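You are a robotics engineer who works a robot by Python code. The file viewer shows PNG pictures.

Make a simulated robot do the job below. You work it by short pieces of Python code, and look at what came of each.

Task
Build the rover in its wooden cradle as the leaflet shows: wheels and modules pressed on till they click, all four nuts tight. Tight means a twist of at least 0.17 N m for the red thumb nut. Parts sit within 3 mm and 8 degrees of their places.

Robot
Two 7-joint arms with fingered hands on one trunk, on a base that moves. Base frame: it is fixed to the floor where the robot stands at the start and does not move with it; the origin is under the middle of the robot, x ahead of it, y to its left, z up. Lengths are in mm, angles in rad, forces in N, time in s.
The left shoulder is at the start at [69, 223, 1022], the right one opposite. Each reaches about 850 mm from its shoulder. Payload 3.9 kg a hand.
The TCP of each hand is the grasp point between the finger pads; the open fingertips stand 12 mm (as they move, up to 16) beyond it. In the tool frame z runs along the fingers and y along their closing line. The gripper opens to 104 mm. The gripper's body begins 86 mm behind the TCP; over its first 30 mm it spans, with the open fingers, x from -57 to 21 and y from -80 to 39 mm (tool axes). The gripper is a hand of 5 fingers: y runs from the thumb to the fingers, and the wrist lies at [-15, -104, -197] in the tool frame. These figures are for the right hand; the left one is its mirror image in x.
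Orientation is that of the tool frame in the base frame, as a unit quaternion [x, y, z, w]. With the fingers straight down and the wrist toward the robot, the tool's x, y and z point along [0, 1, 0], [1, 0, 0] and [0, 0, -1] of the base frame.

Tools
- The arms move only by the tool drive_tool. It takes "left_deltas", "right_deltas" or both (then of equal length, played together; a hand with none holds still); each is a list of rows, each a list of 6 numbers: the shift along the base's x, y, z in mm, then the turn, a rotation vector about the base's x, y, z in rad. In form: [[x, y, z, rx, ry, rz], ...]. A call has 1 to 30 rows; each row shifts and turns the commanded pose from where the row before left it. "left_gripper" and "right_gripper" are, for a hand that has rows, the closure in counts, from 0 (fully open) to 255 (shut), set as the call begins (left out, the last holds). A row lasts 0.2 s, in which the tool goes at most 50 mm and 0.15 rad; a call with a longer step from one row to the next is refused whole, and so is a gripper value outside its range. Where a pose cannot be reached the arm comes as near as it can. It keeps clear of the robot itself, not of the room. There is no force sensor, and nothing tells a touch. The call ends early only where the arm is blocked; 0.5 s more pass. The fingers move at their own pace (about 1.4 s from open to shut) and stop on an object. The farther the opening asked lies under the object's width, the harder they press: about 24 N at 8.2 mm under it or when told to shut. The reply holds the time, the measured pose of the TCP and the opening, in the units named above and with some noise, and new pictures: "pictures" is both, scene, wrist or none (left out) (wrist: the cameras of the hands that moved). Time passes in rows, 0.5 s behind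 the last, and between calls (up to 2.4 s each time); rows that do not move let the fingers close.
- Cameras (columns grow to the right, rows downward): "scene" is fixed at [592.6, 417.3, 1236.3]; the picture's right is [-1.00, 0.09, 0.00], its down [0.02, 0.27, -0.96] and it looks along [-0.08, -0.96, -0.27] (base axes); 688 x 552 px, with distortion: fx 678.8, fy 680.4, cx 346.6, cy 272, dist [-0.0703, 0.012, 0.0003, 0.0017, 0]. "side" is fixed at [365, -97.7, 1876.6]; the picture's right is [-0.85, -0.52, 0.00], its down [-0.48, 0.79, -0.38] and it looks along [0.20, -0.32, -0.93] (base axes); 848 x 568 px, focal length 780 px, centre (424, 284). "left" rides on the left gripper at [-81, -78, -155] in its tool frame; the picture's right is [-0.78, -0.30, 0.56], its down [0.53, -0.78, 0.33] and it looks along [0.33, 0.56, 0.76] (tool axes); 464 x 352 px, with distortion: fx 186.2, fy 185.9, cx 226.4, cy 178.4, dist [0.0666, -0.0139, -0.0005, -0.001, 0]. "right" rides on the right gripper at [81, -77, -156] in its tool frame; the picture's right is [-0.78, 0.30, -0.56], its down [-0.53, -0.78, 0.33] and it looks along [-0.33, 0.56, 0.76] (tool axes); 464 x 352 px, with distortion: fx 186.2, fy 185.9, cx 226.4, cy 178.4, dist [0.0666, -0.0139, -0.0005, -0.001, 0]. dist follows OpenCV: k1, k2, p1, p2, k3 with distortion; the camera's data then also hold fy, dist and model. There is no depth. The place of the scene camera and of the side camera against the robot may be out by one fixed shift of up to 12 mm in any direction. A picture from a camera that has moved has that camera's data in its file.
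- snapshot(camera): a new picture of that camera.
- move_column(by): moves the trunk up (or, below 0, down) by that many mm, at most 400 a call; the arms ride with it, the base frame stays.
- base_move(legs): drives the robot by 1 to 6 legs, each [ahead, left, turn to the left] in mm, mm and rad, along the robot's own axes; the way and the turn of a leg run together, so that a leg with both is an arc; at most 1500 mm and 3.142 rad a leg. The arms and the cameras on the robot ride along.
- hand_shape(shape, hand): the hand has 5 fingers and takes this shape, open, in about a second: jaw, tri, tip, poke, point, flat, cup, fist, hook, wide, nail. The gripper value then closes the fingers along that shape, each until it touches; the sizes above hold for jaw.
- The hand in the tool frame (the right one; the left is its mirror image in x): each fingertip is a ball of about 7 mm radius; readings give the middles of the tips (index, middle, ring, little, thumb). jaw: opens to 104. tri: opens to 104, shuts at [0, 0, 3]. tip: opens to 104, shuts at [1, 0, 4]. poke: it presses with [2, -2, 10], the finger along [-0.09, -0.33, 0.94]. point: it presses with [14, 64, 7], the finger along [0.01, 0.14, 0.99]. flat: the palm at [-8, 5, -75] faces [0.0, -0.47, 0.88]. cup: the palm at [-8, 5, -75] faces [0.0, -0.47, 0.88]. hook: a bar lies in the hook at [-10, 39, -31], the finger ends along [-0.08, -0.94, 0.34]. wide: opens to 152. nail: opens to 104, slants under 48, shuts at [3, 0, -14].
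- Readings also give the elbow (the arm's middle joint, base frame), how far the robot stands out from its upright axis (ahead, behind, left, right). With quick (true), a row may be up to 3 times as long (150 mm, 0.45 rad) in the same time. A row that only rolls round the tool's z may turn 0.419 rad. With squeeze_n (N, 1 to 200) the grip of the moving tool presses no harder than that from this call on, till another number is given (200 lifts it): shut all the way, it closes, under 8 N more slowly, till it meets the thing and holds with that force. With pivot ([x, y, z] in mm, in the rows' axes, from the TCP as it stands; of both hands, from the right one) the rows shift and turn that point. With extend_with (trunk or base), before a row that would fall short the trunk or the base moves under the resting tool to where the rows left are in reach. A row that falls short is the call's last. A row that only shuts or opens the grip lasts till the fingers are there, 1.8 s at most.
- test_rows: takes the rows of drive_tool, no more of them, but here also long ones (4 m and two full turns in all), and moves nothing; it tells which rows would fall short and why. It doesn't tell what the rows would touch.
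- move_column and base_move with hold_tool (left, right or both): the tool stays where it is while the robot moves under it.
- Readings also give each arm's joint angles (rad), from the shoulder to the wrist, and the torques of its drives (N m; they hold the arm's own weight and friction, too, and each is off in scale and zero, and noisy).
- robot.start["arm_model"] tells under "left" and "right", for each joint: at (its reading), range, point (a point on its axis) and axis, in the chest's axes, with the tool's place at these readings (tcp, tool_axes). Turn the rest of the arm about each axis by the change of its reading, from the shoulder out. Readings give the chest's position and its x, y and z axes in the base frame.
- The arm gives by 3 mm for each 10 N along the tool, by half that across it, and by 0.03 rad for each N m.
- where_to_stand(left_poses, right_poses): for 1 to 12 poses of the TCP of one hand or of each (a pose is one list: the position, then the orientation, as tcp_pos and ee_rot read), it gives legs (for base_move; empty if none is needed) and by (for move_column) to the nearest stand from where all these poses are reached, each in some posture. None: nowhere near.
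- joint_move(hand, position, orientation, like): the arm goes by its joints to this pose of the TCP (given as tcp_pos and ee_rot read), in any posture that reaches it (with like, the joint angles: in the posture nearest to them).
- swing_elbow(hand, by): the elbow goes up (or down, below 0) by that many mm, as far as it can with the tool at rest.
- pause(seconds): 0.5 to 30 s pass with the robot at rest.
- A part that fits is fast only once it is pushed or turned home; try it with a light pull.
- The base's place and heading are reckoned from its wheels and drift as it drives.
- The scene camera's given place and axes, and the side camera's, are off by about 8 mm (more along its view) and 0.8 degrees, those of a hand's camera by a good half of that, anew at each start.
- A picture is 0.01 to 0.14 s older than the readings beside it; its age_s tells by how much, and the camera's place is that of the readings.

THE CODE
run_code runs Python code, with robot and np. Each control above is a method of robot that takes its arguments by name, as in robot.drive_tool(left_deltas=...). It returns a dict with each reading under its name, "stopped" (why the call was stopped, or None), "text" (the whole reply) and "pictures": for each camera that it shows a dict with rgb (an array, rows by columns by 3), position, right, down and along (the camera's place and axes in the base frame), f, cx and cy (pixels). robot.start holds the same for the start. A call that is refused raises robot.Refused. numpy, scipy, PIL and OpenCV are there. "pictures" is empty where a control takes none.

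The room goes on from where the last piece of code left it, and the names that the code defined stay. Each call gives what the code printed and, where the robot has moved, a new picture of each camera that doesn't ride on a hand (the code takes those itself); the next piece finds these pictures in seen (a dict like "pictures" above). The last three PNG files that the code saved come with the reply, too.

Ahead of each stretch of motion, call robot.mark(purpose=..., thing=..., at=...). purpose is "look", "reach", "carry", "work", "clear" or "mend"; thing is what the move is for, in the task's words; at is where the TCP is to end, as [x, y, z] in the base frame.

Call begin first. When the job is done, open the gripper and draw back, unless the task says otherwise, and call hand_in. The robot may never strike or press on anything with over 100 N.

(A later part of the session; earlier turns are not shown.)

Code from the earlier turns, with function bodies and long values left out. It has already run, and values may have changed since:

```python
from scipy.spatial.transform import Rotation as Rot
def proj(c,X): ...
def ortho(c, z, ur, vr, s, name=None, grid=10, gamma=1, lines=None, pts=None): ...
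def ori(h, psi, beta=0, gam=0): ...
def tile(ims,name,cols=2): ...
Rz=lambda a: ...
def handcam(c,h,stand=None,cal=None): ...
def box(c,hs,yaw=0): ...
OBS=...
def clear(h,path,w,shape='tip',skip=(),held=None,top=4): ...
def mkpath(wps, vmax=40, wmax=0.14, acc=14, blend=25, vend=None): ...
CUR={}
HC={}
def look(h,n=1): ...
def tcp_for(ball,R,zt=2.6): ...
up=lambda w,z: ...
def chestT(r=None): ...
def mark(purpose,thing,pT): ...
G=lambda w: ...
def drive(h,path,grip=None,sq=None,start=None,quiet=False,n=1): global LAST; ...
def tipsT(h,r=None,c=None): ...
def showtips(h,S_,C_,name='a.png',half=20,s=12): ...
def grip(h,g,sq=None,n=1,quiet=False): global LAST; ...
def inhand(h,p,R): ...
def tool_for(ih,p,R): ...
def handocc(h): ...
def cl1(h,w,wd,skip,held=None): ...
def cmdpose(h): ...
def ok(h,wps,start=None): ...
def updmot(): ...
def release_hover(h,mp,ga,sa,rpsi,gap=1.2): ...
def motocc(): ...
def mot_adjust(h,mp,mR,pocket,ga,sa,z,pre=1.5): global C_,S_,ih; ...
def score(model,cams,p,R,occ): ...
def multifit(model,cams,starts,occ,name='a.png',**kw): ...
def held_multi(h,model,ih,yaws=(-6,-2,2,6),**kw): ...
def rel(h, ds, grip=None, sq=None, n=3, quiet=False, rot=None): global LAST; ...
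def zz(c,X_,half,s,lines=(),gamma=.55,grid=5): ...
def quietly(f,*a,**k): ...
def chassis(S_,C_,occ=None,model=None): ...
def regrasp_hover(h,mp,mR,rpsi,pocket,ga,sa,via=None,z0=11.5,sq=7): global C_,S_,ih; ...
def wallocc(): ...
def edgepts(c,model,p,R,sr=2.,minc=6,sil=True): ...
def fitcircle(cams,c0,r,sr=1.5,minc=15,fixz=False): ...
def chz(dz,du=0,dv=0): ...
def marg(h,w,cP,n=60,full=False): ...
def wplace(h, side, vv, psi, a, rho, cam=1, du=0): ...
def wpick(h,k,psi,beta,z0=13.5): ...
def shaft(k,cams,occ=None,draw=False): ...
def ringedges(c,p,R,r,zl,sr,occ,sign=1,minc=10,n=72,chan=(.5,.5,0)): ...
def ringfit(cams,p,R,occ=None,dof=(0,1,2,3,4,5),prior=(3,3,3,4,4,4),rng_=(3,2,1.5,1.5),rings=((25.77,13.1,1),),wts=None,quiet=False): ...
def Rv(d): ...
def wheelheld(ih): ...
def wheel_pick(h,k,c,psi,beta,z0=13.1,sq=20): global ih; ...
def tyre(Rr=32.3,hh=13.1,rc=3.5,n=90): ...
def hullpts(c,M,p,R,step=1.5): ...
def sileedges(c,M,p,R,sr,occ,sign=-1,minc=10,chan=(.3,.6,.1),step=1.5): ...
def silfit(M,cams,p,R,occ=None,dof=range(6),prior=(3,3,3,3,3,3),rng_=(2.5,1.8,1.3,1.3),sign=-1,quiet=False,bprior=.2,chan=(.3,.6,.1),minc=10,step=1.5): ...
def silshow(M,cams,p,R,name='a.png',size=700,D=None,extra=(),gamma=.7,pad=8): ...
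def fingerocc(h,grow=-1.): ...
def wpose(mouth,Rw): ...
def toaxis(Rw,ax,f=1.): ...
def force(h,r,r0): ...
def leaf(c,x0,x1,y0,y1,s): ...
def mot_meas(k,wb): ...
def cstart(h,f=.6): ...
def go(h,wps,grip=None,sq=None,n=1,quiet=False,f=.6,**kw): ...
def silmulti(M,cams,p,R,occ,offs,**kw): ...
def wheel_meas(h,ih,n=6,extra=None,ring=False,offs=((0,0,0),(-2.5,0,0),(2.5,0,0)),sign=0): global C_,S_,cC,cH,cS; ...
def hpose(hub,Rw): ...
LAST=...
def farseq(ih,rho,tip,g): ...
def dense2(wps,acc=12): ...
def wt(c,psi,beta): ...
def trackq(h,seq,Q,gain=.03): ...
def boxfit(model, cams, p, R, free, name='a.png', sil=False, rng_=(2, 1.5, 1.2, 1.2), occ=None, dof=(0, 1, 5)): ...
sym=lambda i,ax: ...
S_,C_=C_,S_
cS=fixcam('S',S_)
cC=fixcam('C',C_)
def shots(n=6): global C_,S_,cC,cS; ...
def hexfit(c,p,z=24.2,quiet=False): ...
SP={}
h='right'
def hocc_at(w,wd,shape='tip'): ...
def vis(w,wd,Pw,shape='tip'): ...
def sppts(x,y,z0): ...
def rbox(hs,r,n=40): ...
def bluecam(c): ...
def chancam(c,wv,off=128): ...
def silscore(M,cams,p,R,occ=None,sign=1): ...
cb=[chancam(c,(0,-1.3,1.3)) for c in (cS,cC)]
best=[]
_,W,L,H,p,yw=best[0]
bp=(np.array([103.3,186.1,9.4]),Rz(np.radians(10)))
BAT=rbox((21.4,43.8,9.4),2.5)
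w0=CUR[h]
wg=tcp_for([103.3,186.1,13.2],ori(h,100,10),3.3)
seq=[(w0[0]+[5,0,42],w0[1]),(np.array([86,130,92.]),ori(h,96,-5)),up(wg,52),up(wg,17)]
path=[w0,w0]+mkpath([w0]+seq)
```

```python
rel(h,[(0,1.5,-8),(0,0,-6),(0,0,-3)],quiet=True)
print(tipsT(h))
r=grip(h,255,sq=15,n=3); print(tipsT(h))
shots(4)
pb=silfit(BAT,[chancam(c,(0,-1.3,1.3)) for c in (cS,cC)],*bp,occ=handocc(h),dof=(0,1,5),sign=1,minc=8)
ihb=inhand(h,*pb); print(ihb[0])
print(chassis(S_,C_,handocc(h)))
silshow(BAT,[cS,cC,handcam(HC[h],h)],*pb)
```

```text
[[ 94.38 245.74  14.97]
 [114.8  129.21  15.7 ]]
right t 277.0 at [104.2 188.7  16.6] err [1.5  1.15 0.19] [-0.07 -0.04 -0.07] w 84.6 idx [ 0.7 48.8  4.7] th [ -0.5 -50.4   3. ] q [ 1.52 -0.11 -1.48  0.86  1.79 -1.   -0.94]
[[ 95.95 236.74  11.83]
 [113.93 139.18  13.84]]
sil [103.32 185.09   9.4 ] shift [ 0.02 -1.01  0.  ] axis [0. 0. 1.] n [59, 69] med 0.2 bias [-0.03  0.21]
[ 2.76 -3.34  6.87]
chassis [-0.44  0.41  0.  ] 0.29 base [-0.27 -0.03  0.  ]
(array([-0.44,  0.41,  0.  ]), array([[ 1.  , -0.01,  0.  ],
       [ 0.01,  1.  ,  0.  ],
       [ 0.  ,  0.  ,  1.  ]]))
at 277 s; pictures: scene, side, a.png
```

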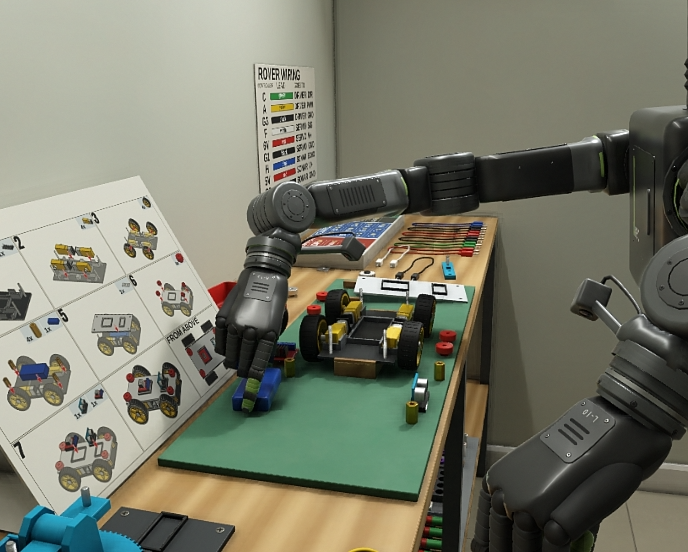

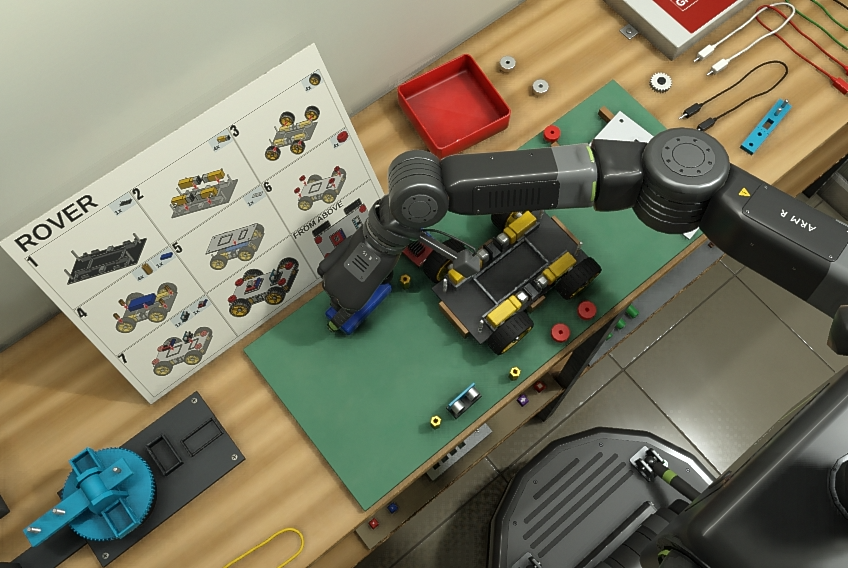

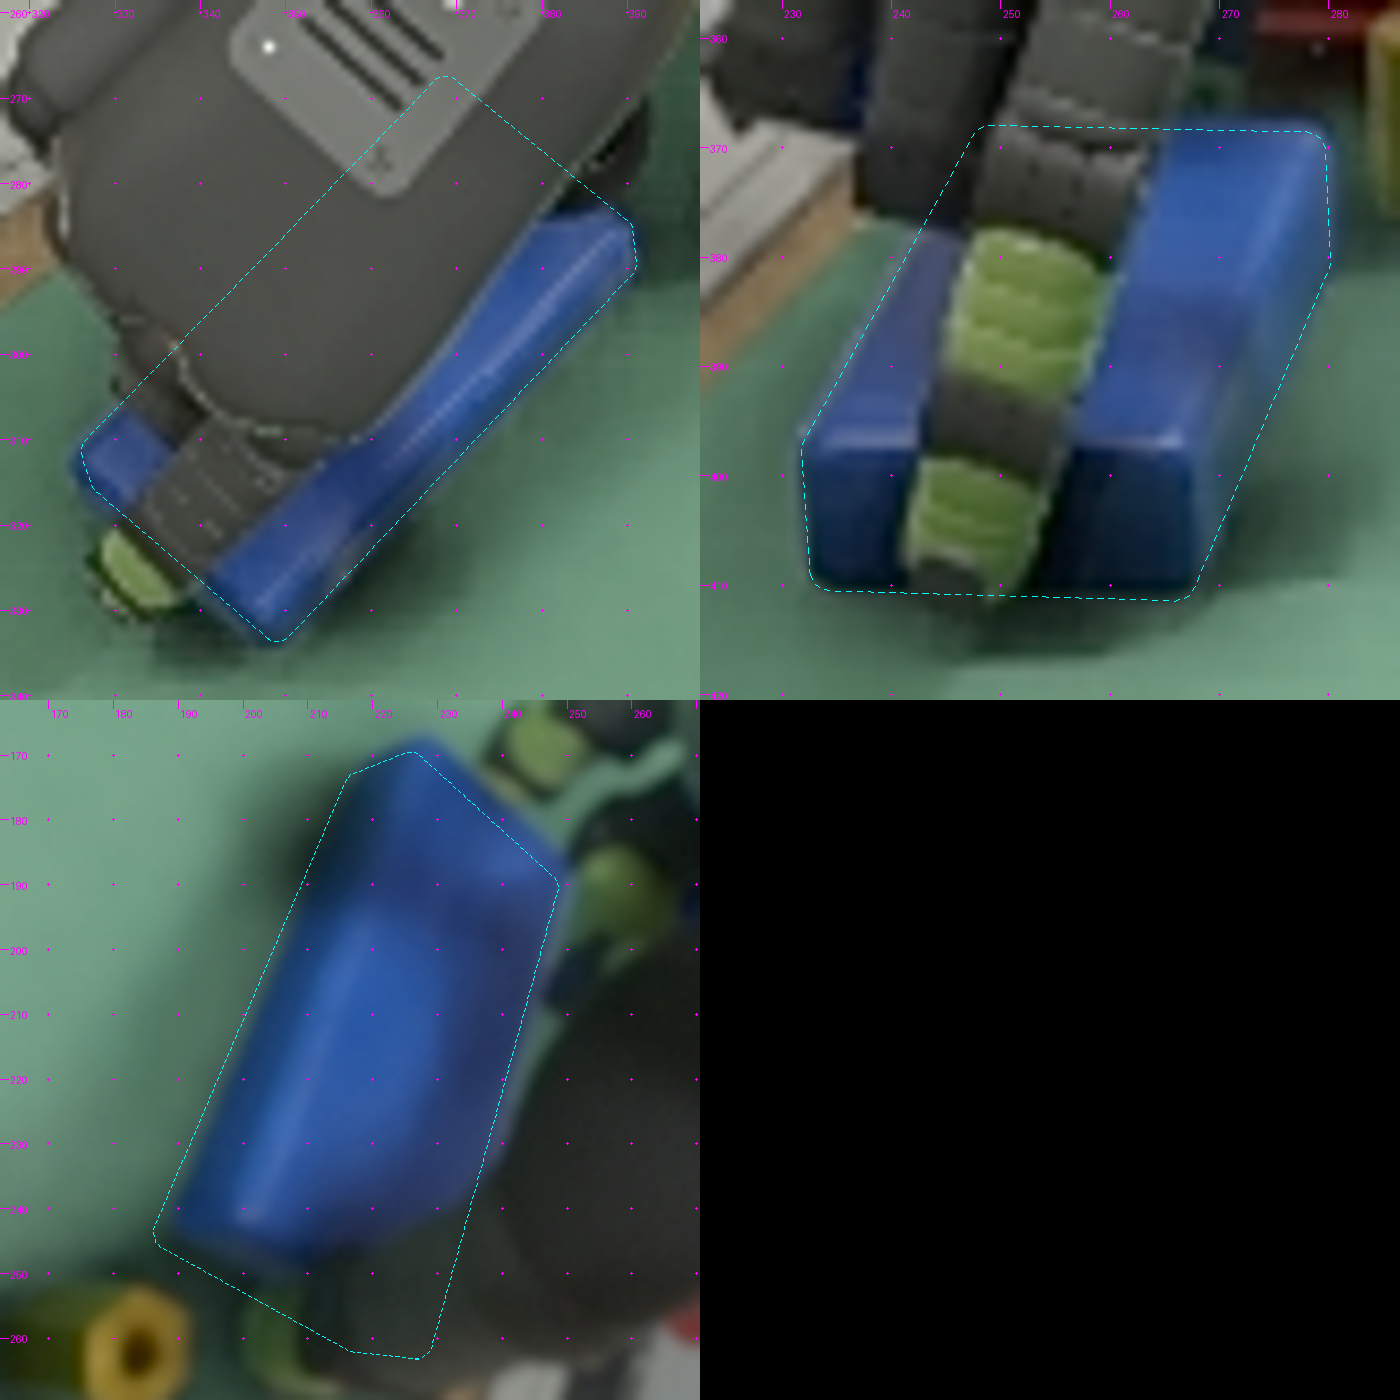

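```python
ihb=inhand(h,np.array([103.8,186.6,9.4]),pb[1])
tp=lambda p,yaw:tool_for(ihb,p,Rz(np.radians(yaw)))
w0=CUR[h]
seq=[up(w0,38),tp((72,140,92),8),tp((12,40,92),1),tp((-.5,.4,75),.3),tp((-.5,.4,47.5),.3)]
path=mkpath([w0]+seq,vmax=36)
g=np.array([[x,y,z] for x in np.linspace(-17,17,5) for y in np.linspace(-40,40,9) for z in (-5,5)]); held=np.c_[ihb[0]+g@ihb[1].T,np.full(len(g),4.8)]
print(len(path),ok(h,path),clear(h,path[1:],88,skip=('mat','table','bat','chassis'),held=held,top=5))
mark('carry','battery',tp((-.5,.4,34.4),.3)[0])
drive(h,path,start=cstart(h),n=4); R_free=LAST
shots()
def batmeas():
    p,R=CUR[h][0]+CUR[h][1]@ihb[0],CUR[h][1]@ihb[1]; print('pred',p.round(2))
    cams=[chancam(c,(0,-1.3,1.3)) for c in (cS,cC,handcam(HC[h],h))]
    pb=silfit(BAT,cams,p,R,occ=handocc(h),sign=1,minc=8,prior=(2,2,2,2,4,2)); print(np.degrees(Rot.from_matrix(pb[1]).as_rotvec()).round(2))
    silshow(BAT,[cS,cC,handcam(HC[h],h)],*pb,extra=[np.array([[x*22.6-.5,y*45.7+.4,33.4] for x,y in ((1,1),(1,-1),(-1,-1),(-1,1),(1,1))])]); return pb
pb=batmeas()
```

```text
11 True [(7.3, 'hwB', 'held', 9), (7.6, 'Mnl', 'held', 9), (7.6, 'Mnr', 'held', 9), (8.0, 'hwD', 'held', 9), (8.2, 'Mfr', 'held', 9)]
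right t 279.6 at [ 0.9  2.6 54.1] err [ 0.66  0.29 -0.63] [ 0.21  0.01 -0.1 ] w 84.5 idx [ 0.7 48.8  4.7] th [ -0.5 -50.4   3. ] q [ 1.65  0.61 -1.59  1.89  1.6  -0.88 -0.36]
pred [ 0.16  0.72 46.86]
sil [-0.15  1.56 49.44] shift [-0.31  0.84  2.58] axis [ 0.02 -0.    1.  ] n [56, 57, 88] med 0.26 bias [-0.12  0.03  0.19]
[0.21 1.3  0.22]
at 280 s; pictures: scene, side, a.png
```

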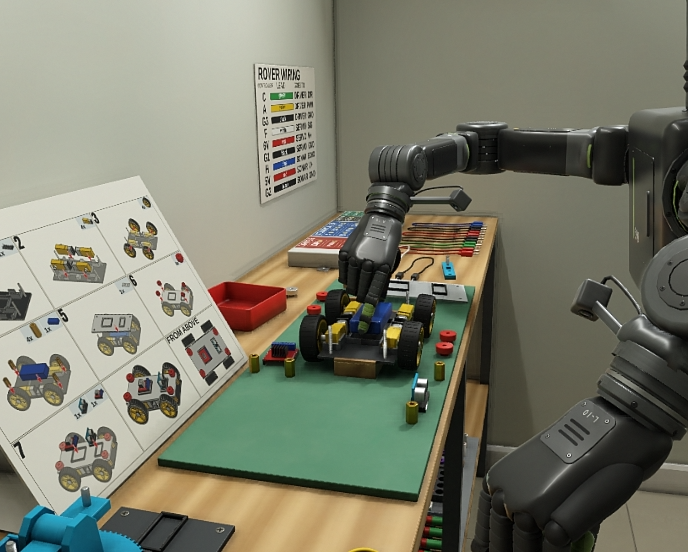

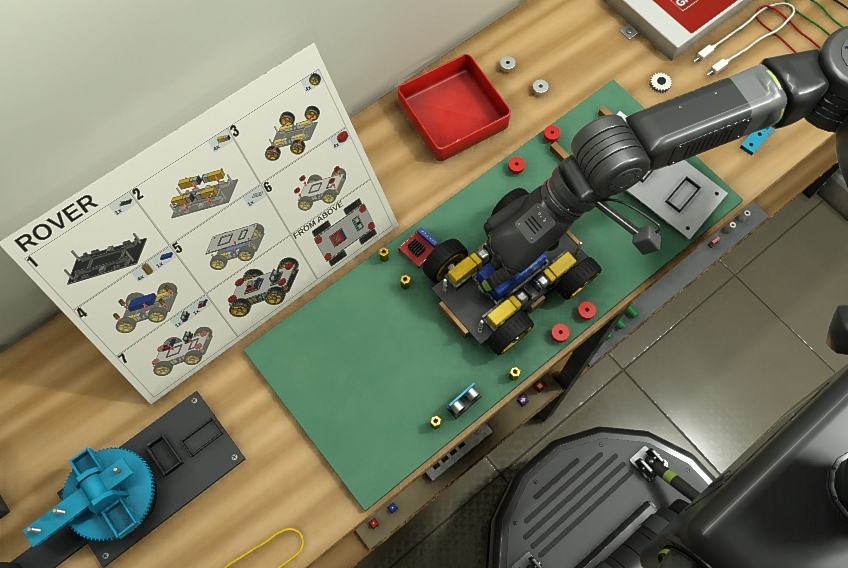

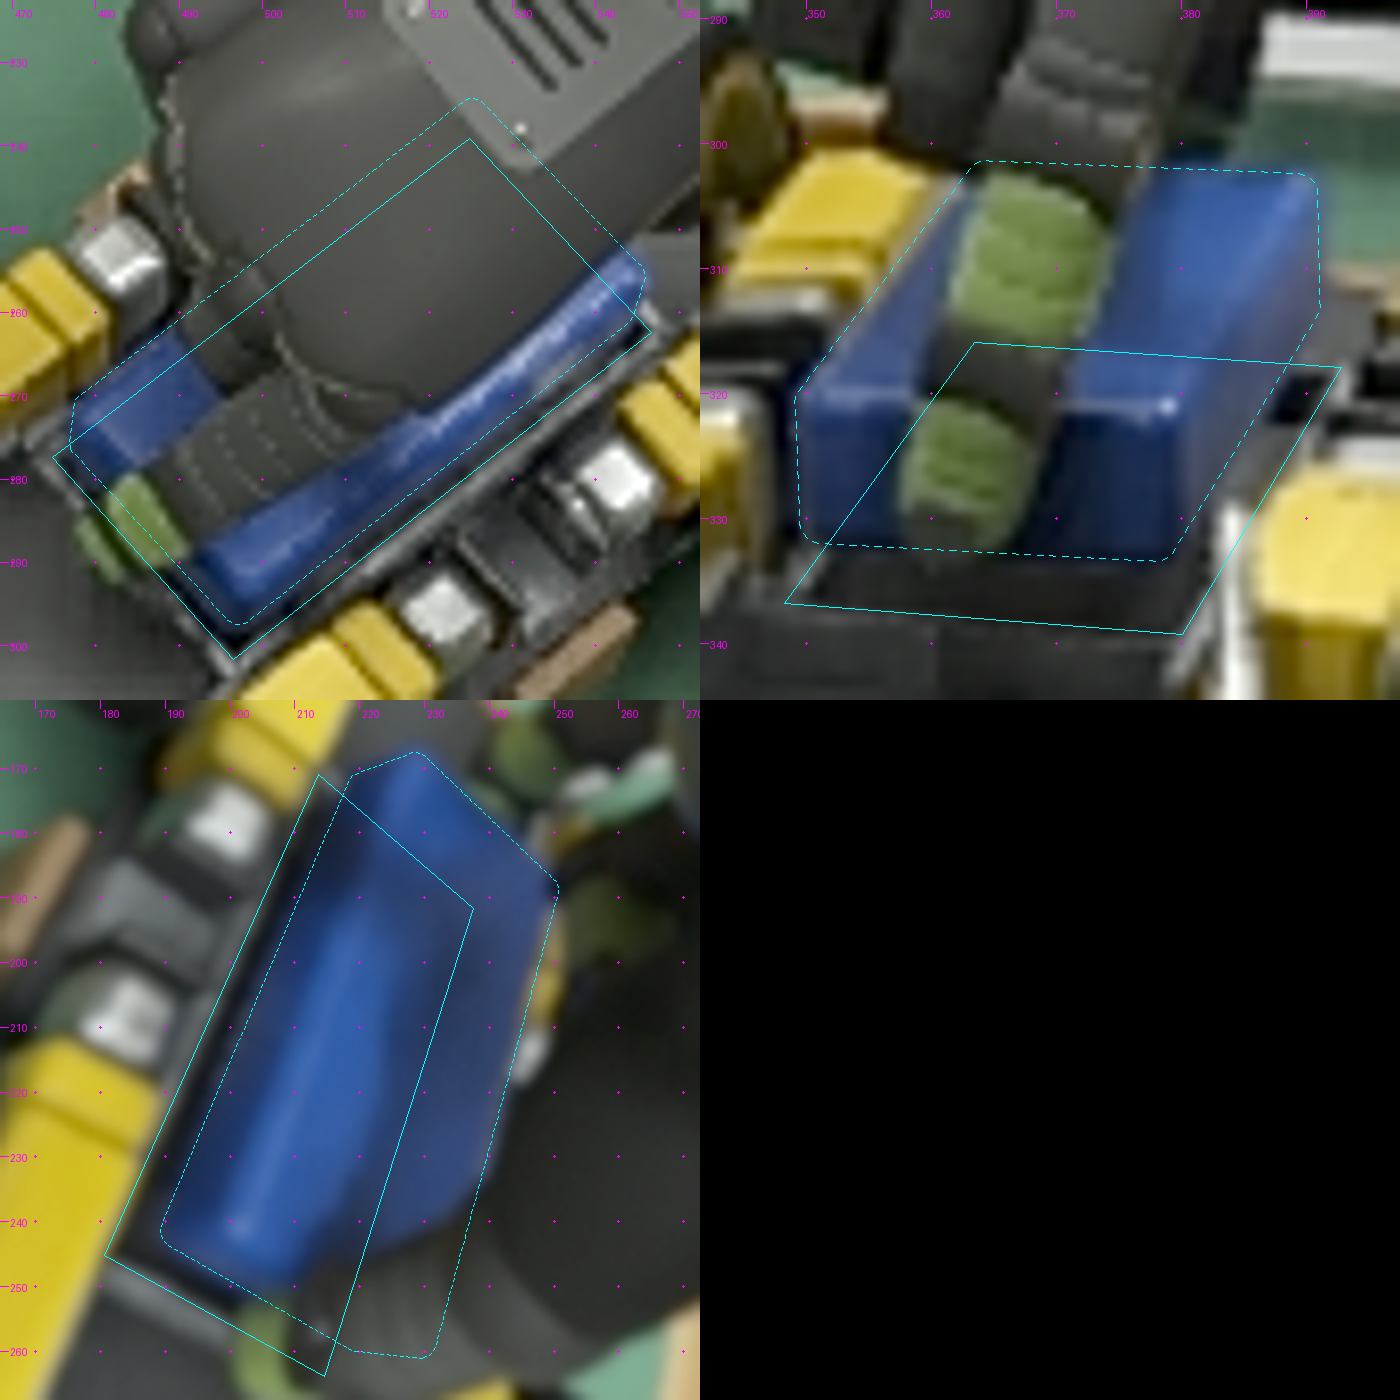

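```python
rel(h,[(-.3,-.9,-4),(0,0,-4),(0,0,-3)]); print(force(h,LAST,R_free))
shots(); pb=batmeas()
```

```text
right t 280.6 at [-0.2  1.3 44.2] err [-0.19 -0.11  0.5 ] [ 0.22  0.11 -0.08] w 84.1 idx [ 0.7 48.8  4.7] th [ -0.5 -50.4   3. ] q [ 1.63  0.62 -1.6   1.89  1.59 -0.87 -0.36]
(array([-2. ,  0.5, -4.1]), array([-0.11, -0.52,  0.44, -0.25, -0.02, -0.14, -0.05]))
pred [-1.01 -0.58 37.  ]
sil [-0.48  0.72 38.79] shift [0.53 1.3  1.79] axis [ 0.05 -0.04  1.  ] n [55, 40, 82] med 0.31 bias [-0.01  0.18  0.1 ]
[2.48 2.69 0.49]
at 281 s; pictures: scene, side, a.png
```

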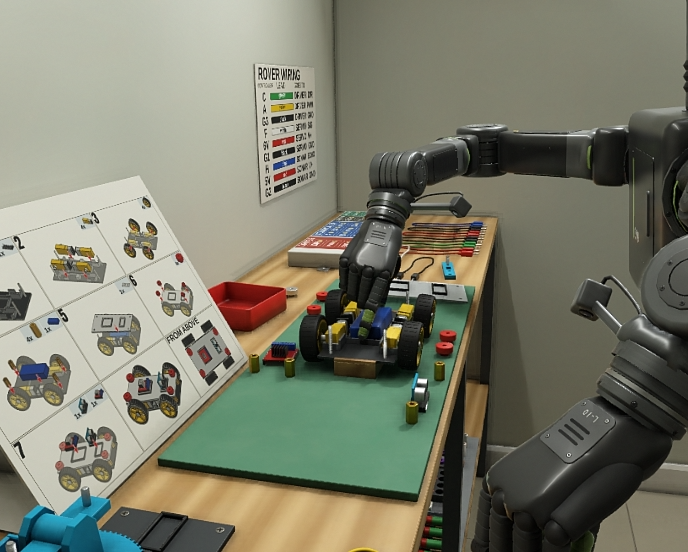

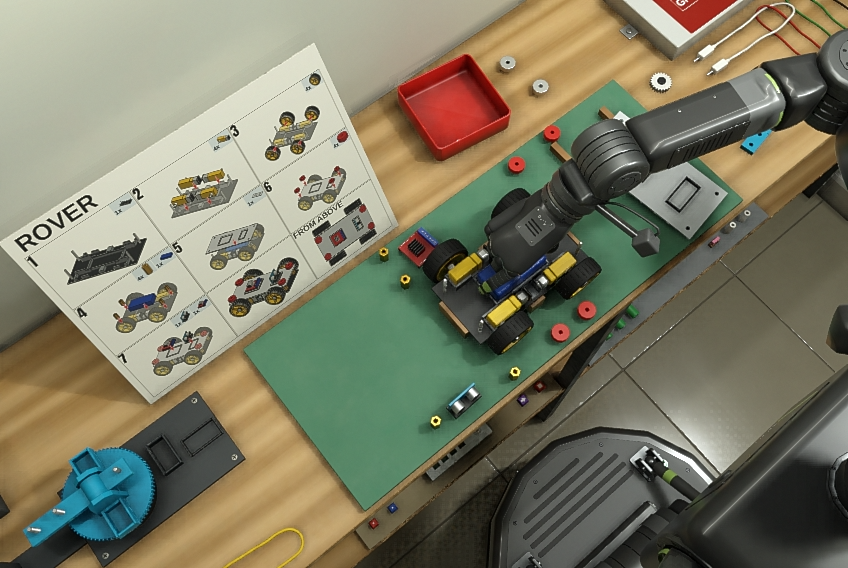

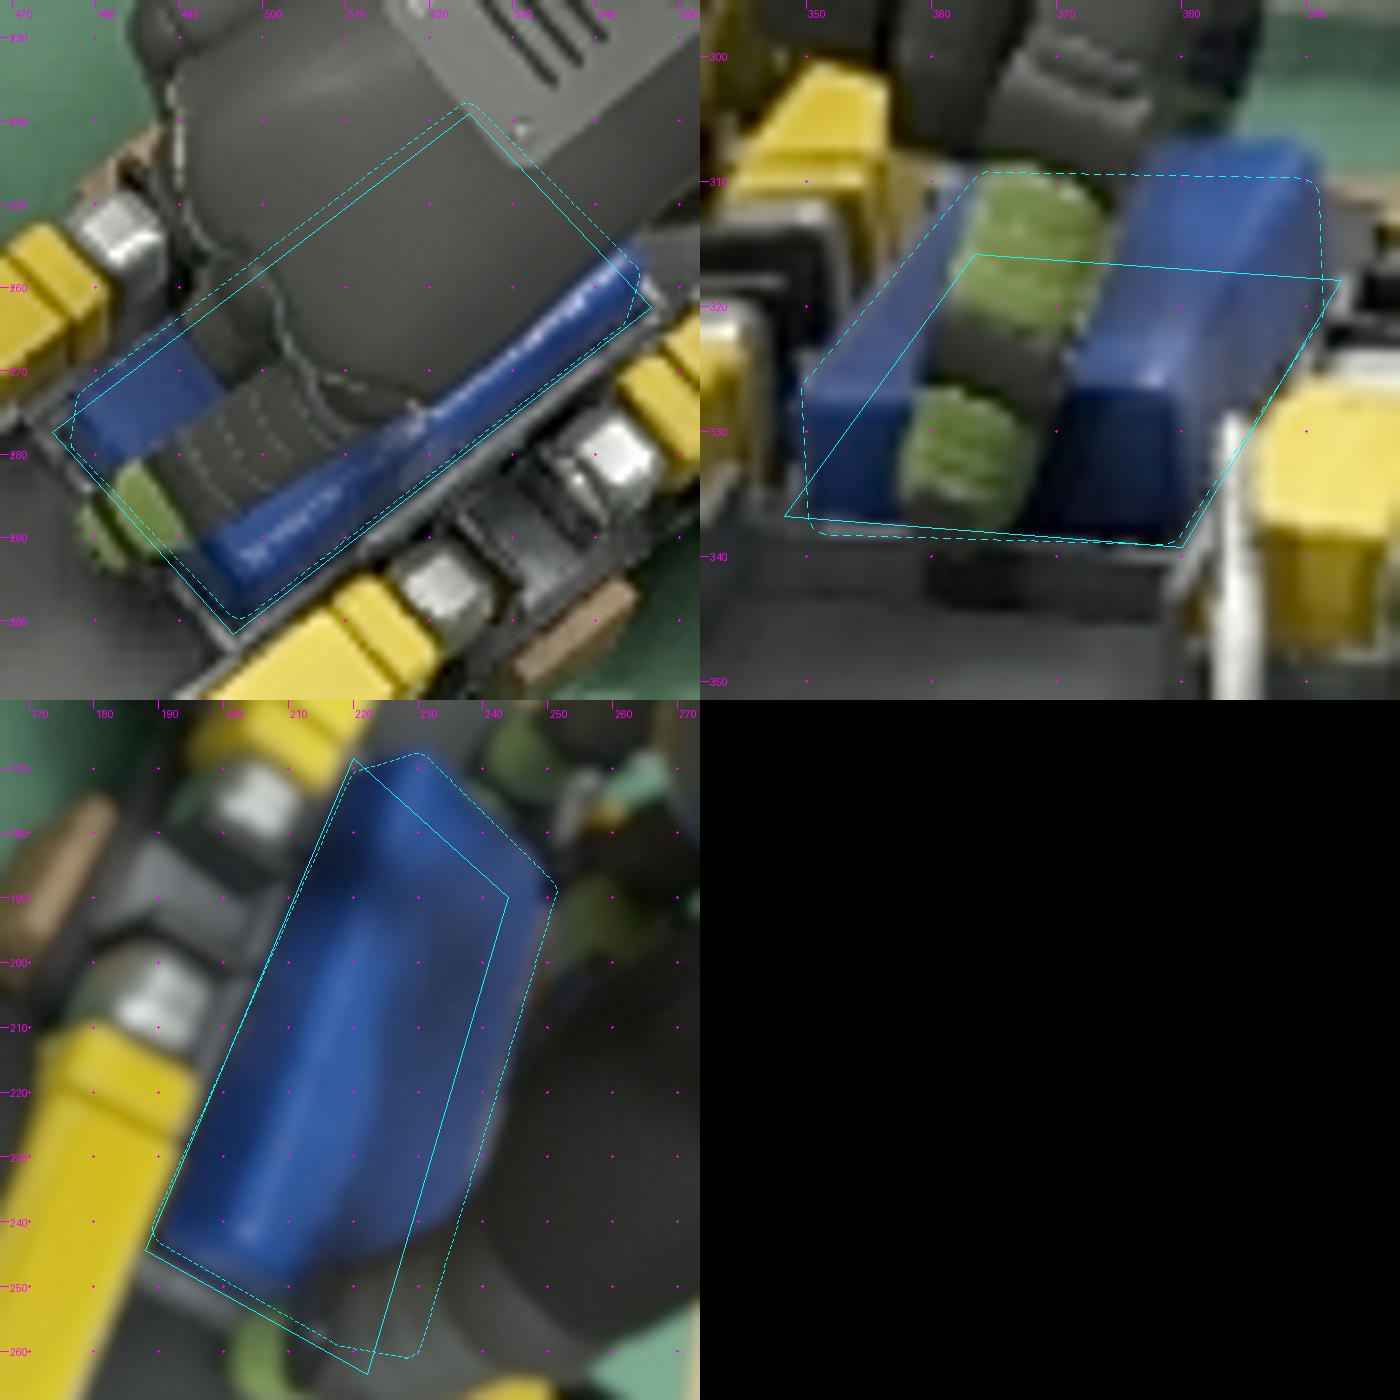

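```python
shots(12); look(h,12); cH=handcam(HC[h],h)
tile([zz(cS,np.array([-15,15,35]),36,11,gamma=.6,grid=10),zz(cC,np.array([-5,25,40]),28,14,gamma=.5,grid=10),zz(cH,np.array([-15,0,35]),50,8,gamma=.5,grid=10),ortho(cS,33.4,(-40,40),(-20,60),10,gamma=.6)],'a.png')
```

```text
at 281 s; pictures: a.png
```

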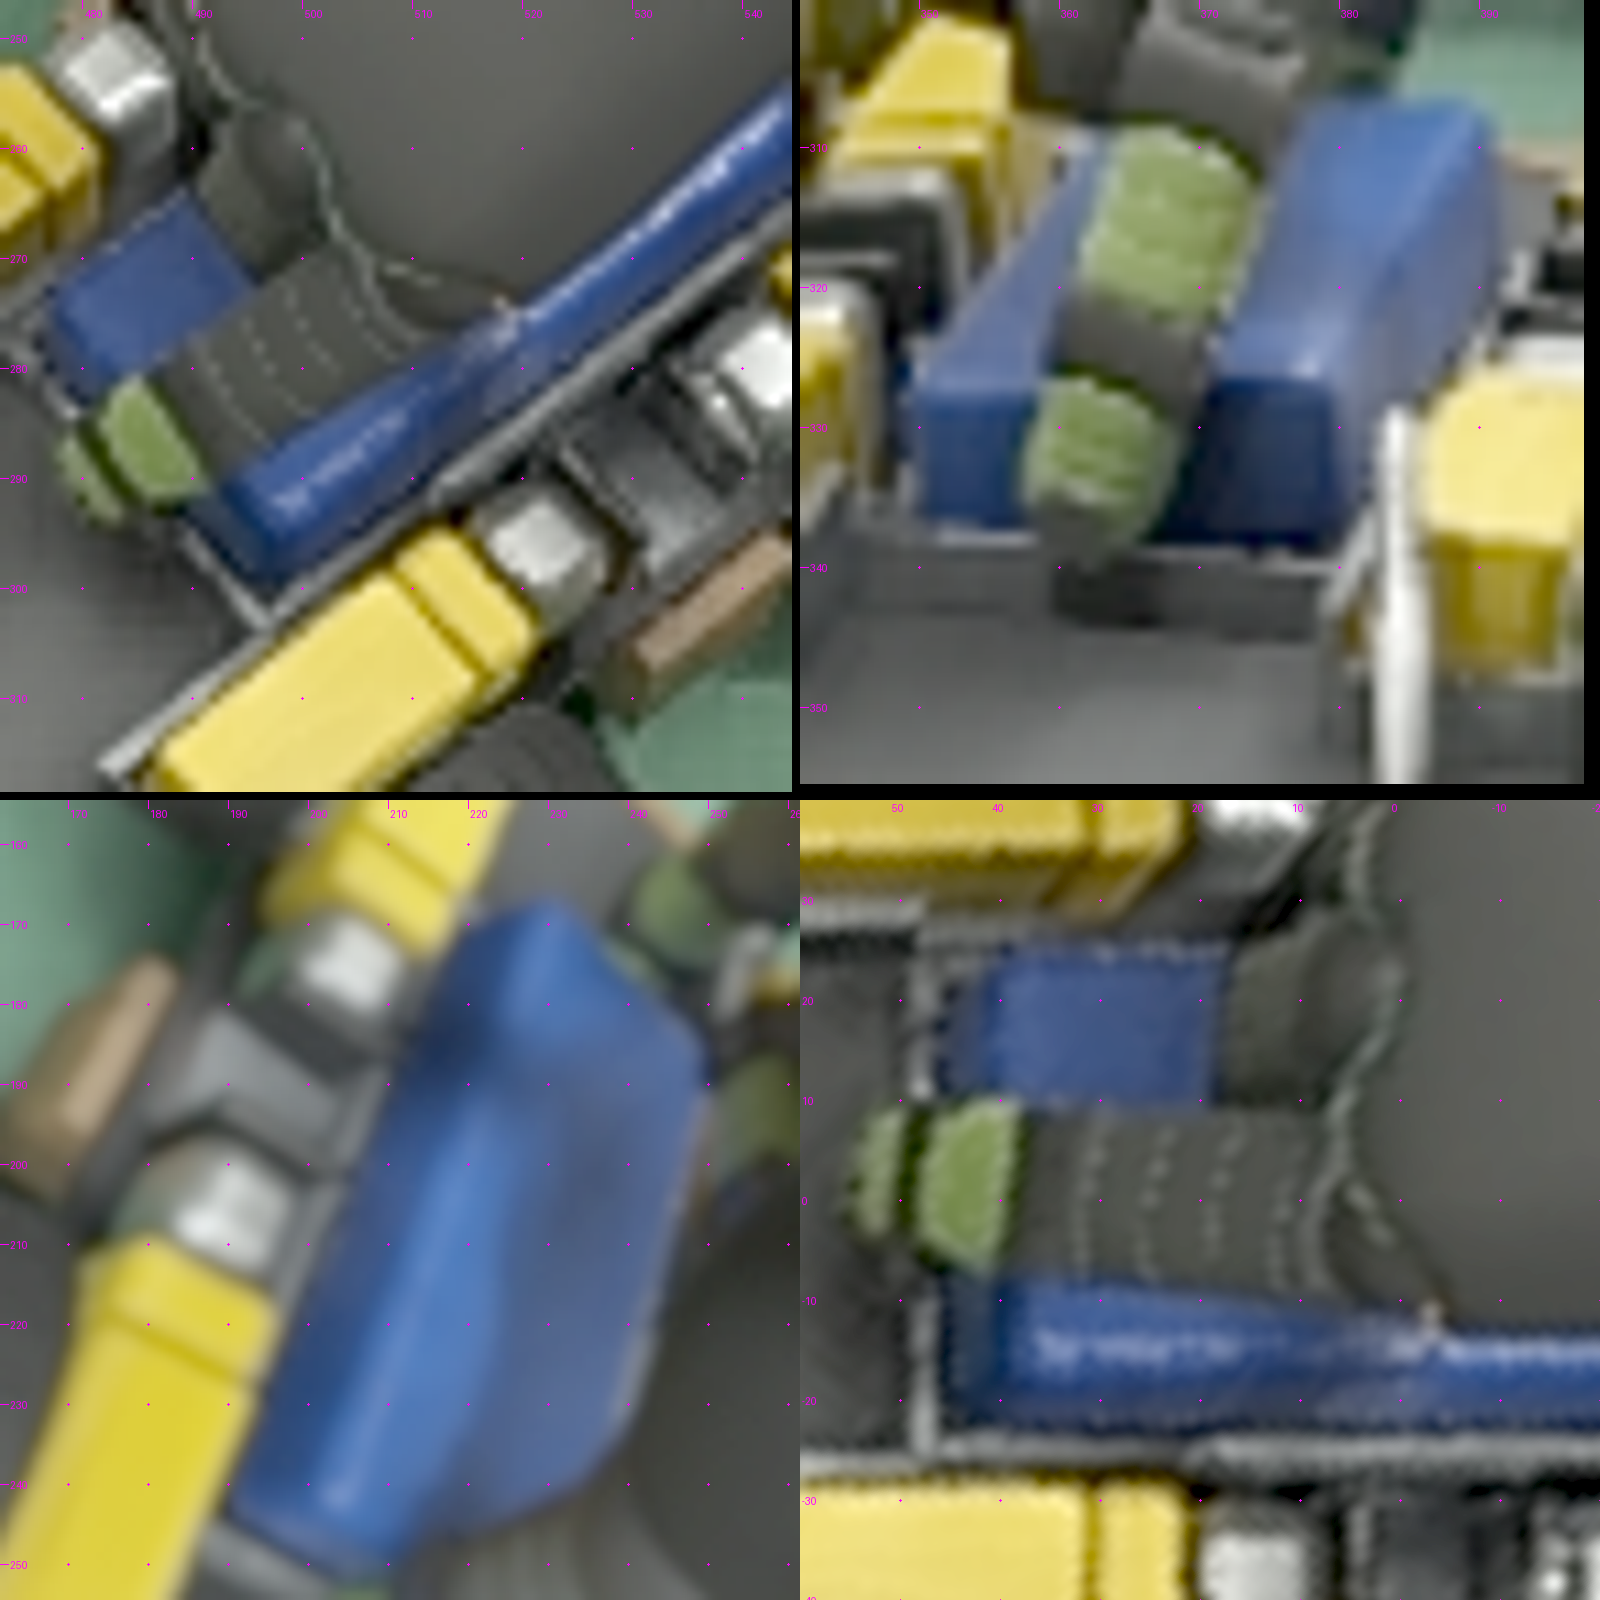

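```python
rel(h,[(1.3,0,0.3),(0,0,-1.6)]); print(force(h,LAST,R_free))
shots(8); look(h,8); cH=handcam(HC[h],h)
tile([zz(cS,np.array([-15,15,35]),36,11,gamma=.6,grid=10),zz(cC,np.array([-5,25,40]),28,14,gamma=.5,grid=10),zz(cH,np.array([-15,0,35]),50,8,gamma=.5,grid=10),ortho(cS,33.4,(-40,40),(-20,60),10,gamma=.6)],'a.png')
```

```text
right t 281.5 at [ 0.7  0.  42.2] err [-0.62 -1.41 -0.19] [ 0.2   0.14 -0.07] w 84.2 idx [ 0.7 48.8  4.7] th [ -0.5 -50.4   3. ] q [ 1.62  0.62 -1.6   1.89  1.59 -0.87 -0.37]
(array([-0. , -0. , -1.1]), array([ 0.06, -0.39,  0.18,  0.12, -0.12, -0.1 ,  0.08]))
at 282 s; pictures: scene, side, a.png
```

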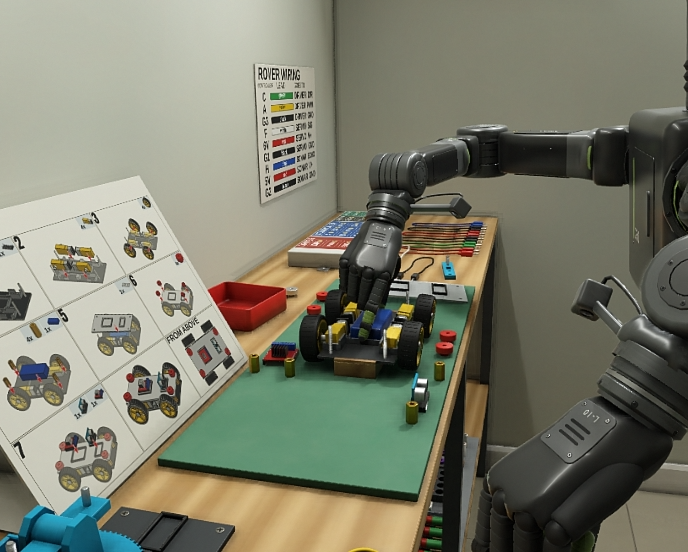

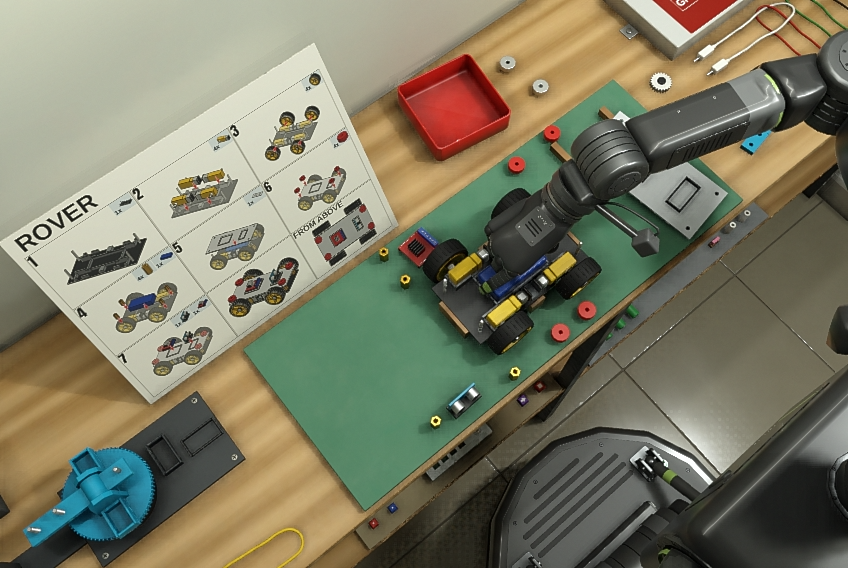

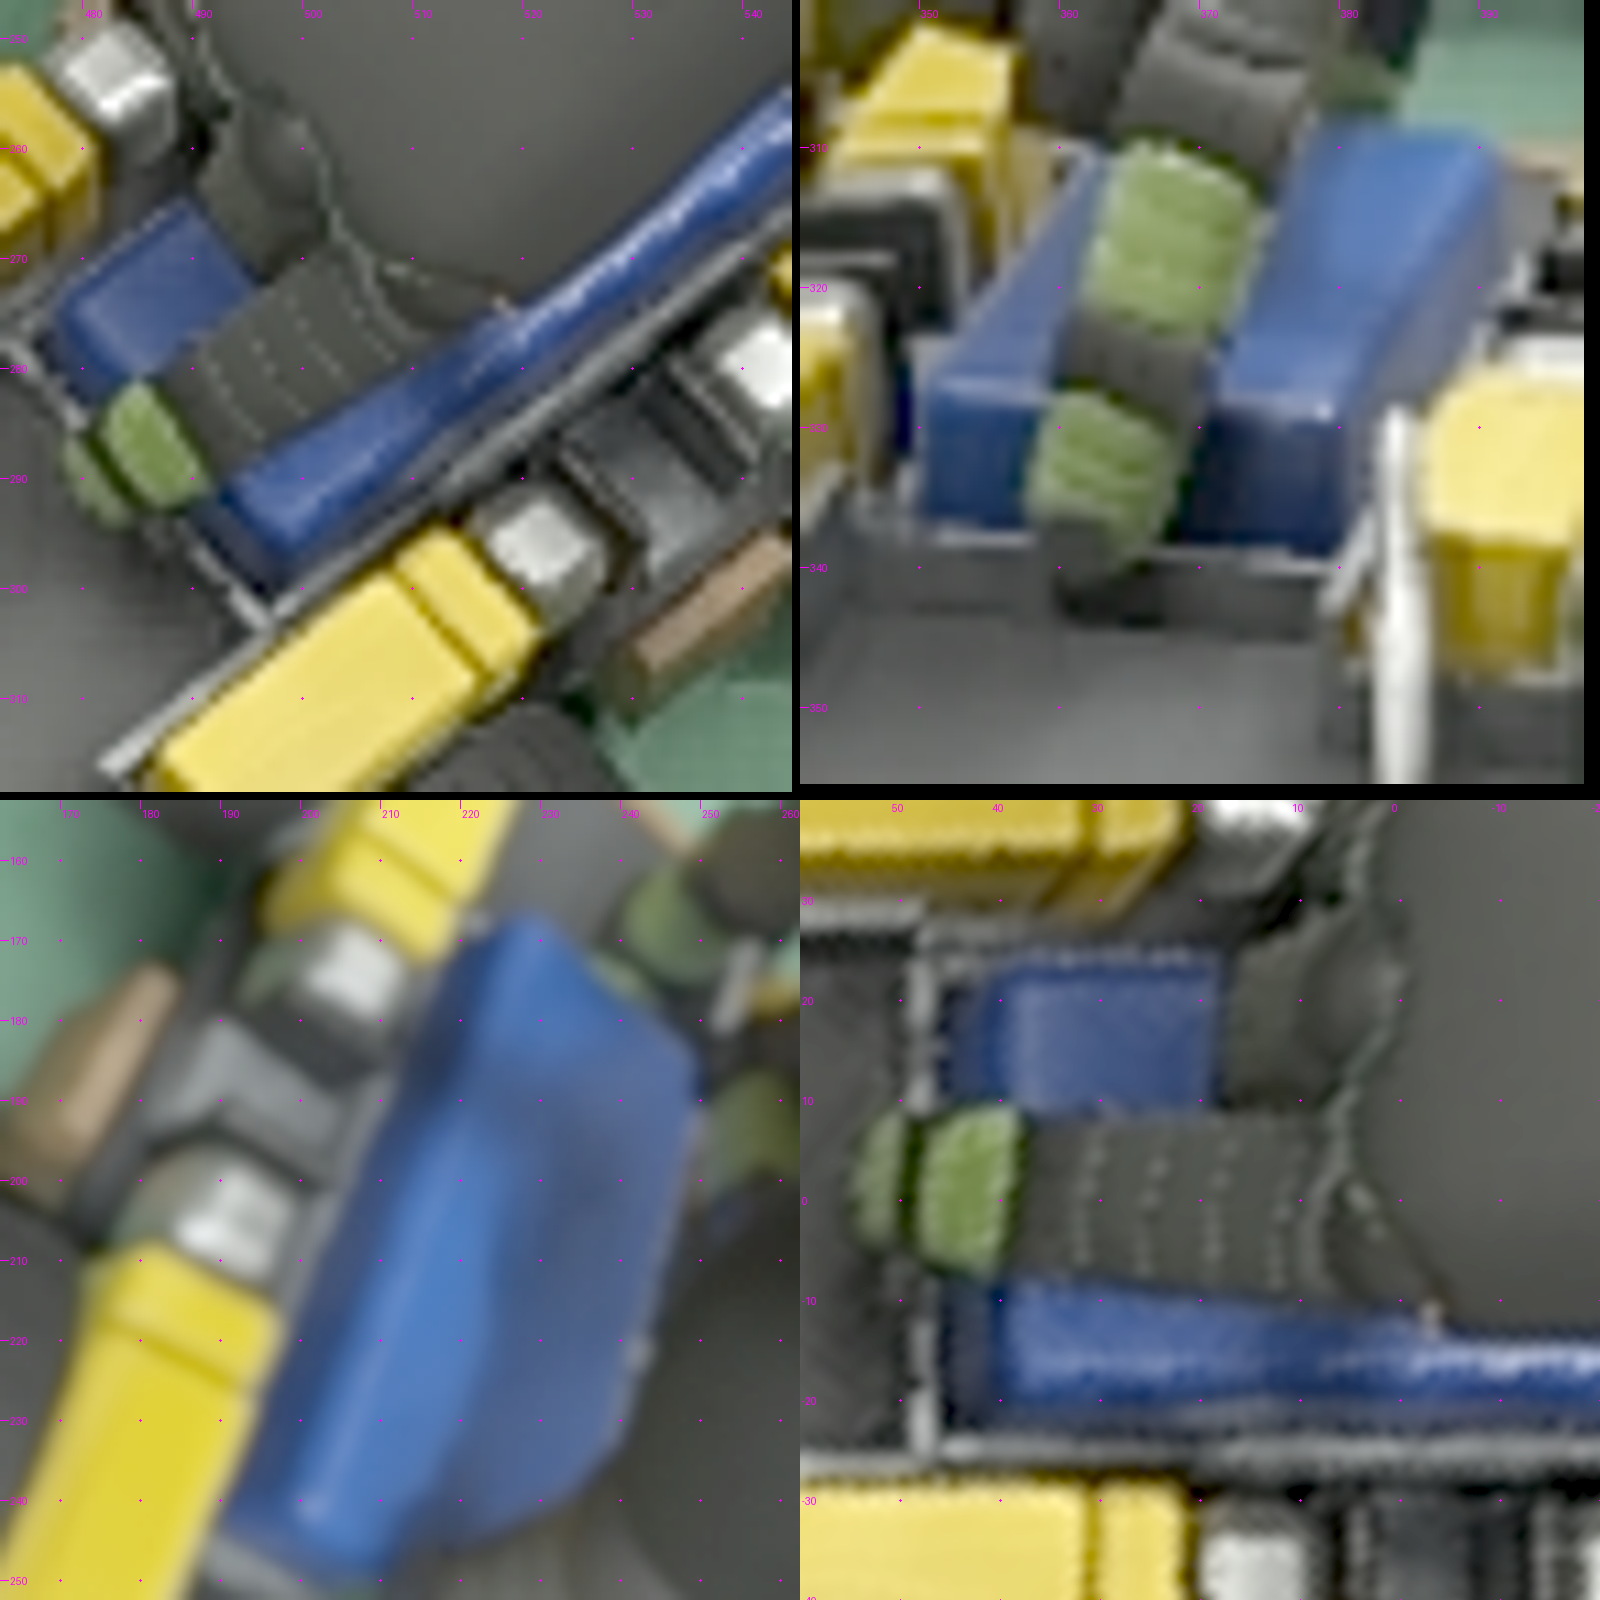

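```python
OBS['bat']=box((-.5,.4,34.4),(21.5,44,9.4),0)
w0=CUR[h]; k='sp2'
wg=tcp_for([SP[k][0],SP[k][1],18.5],ori(h,SP[k][2]+60,-6),3.3)
p1=[up(w0,-1.2),up(w0,-1.2),up(w0,-1.2),up(w0,8),up(w0,26),(w0[0]+[4,6,50],w0[1])]
seq=[(np.array([45,70,108.]),ori(h,94,0)),up(wg,68),up(wg,17)]
p2=mkpath([p1[-1]]+seq)
print(ok(h,p1+p2+[wg]),clear(h,p1[3:],100,skip=('bat',)),clear(h,p2[:3],100),clear(h,p2[2:],60),clear(h,p2[2:]+[wg],26,skip=(k,'mat','table')))
mark('clear','battery',p1[-1][0])
drive(h,p1,grip=G(100),start=cstart(h,1.))
mark('reach','spacer',wg[0])
drive(h,mkpath([CUR[h]]+seq),grip=G(26),start=cstart(h),n=6)
shots(); cH=handcam(HC[h],h); print(tipsT(h))
hexl=lambda x,z:np.array([[x[0]+6.93*np.cos(a),x[1]+6.93*np.sin(a),z] for a in np.radians(x[2]+30+60*np.arange(7))])
tile([zz(cH,np.array([*SP[k][:2],24]),30,12,lines=[hexl(SP[k],24.2),hexl(SP[k],0)]),zz(cS,np.array([*SP[k][:2],24]),30,12,lines=[hexl(SP[k],24.2)]),zz(cC,np.array([0,0,40]),36,10),zz(cS,np.array([0,0,40]),48,7.5)],'a.png')
print(hexfit(cH,SP[k]))
```

```text
True [(7.1, 'chassis', 'tip', 0), (12.1, 'cradleB', 'tip', 0), (19.0, 'hwC', 'tip', 0), (19.5, 'hwA', 'tip', 0)] [(27.7, 'studA', 'tip', 1), (40.6, 'Mfr', 'tip', 0), (40.9, 'bat', 'tip', 0), (41.0, 'Mfl', 'tip', 0)] [(2.2, 'Wfl', 'tip', 4), (12.2, 'drvh', 'tip', 5), (19.2, 'drv', 'tip', 5), (19.3, 'Mfls', 'tip', 5)] [(1.1, 'Wfl', 'tip', 6), (7.9, 'drv', 'tip', 6), (13.9, 'drvh', 'tip', 6), (24.4, 'Mfls', 'fin', 6)]
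right t 283.3 at [ 4.4  5.3 92.8] err [-0.28 -0.77  0.56] [-0.08  0.02  0.07] w 94.2 idx [-0.1 51.9  3. ] th [  0.  -57.9   1.7] q [ 1.71  0.6  -1.55  1.86  1.69 -0.94 -0.37]
right t 285.6 at [ 84.6 119.7  37.9] err [ 0.51  0.17 -0.88] [-0.06 -0.35 -0.18] w 22.8 idx [-0.2 19.2  3.7] th [ -0.2 -21.1   2.8] q [ 1.55  0.   -1.45  0.86  1.98 -1.25 -0.92]
[[ 81.55 138.61  34.16]
 [ 87.65  98.77  35.14]]
[ 84.11 119.12  36.6   11.54   5.37   0.58] 33468
[ 84.11 119.12  36.6   11.54   5.37   0.58]
at 286 s; pictures: scene, side, a.png
```

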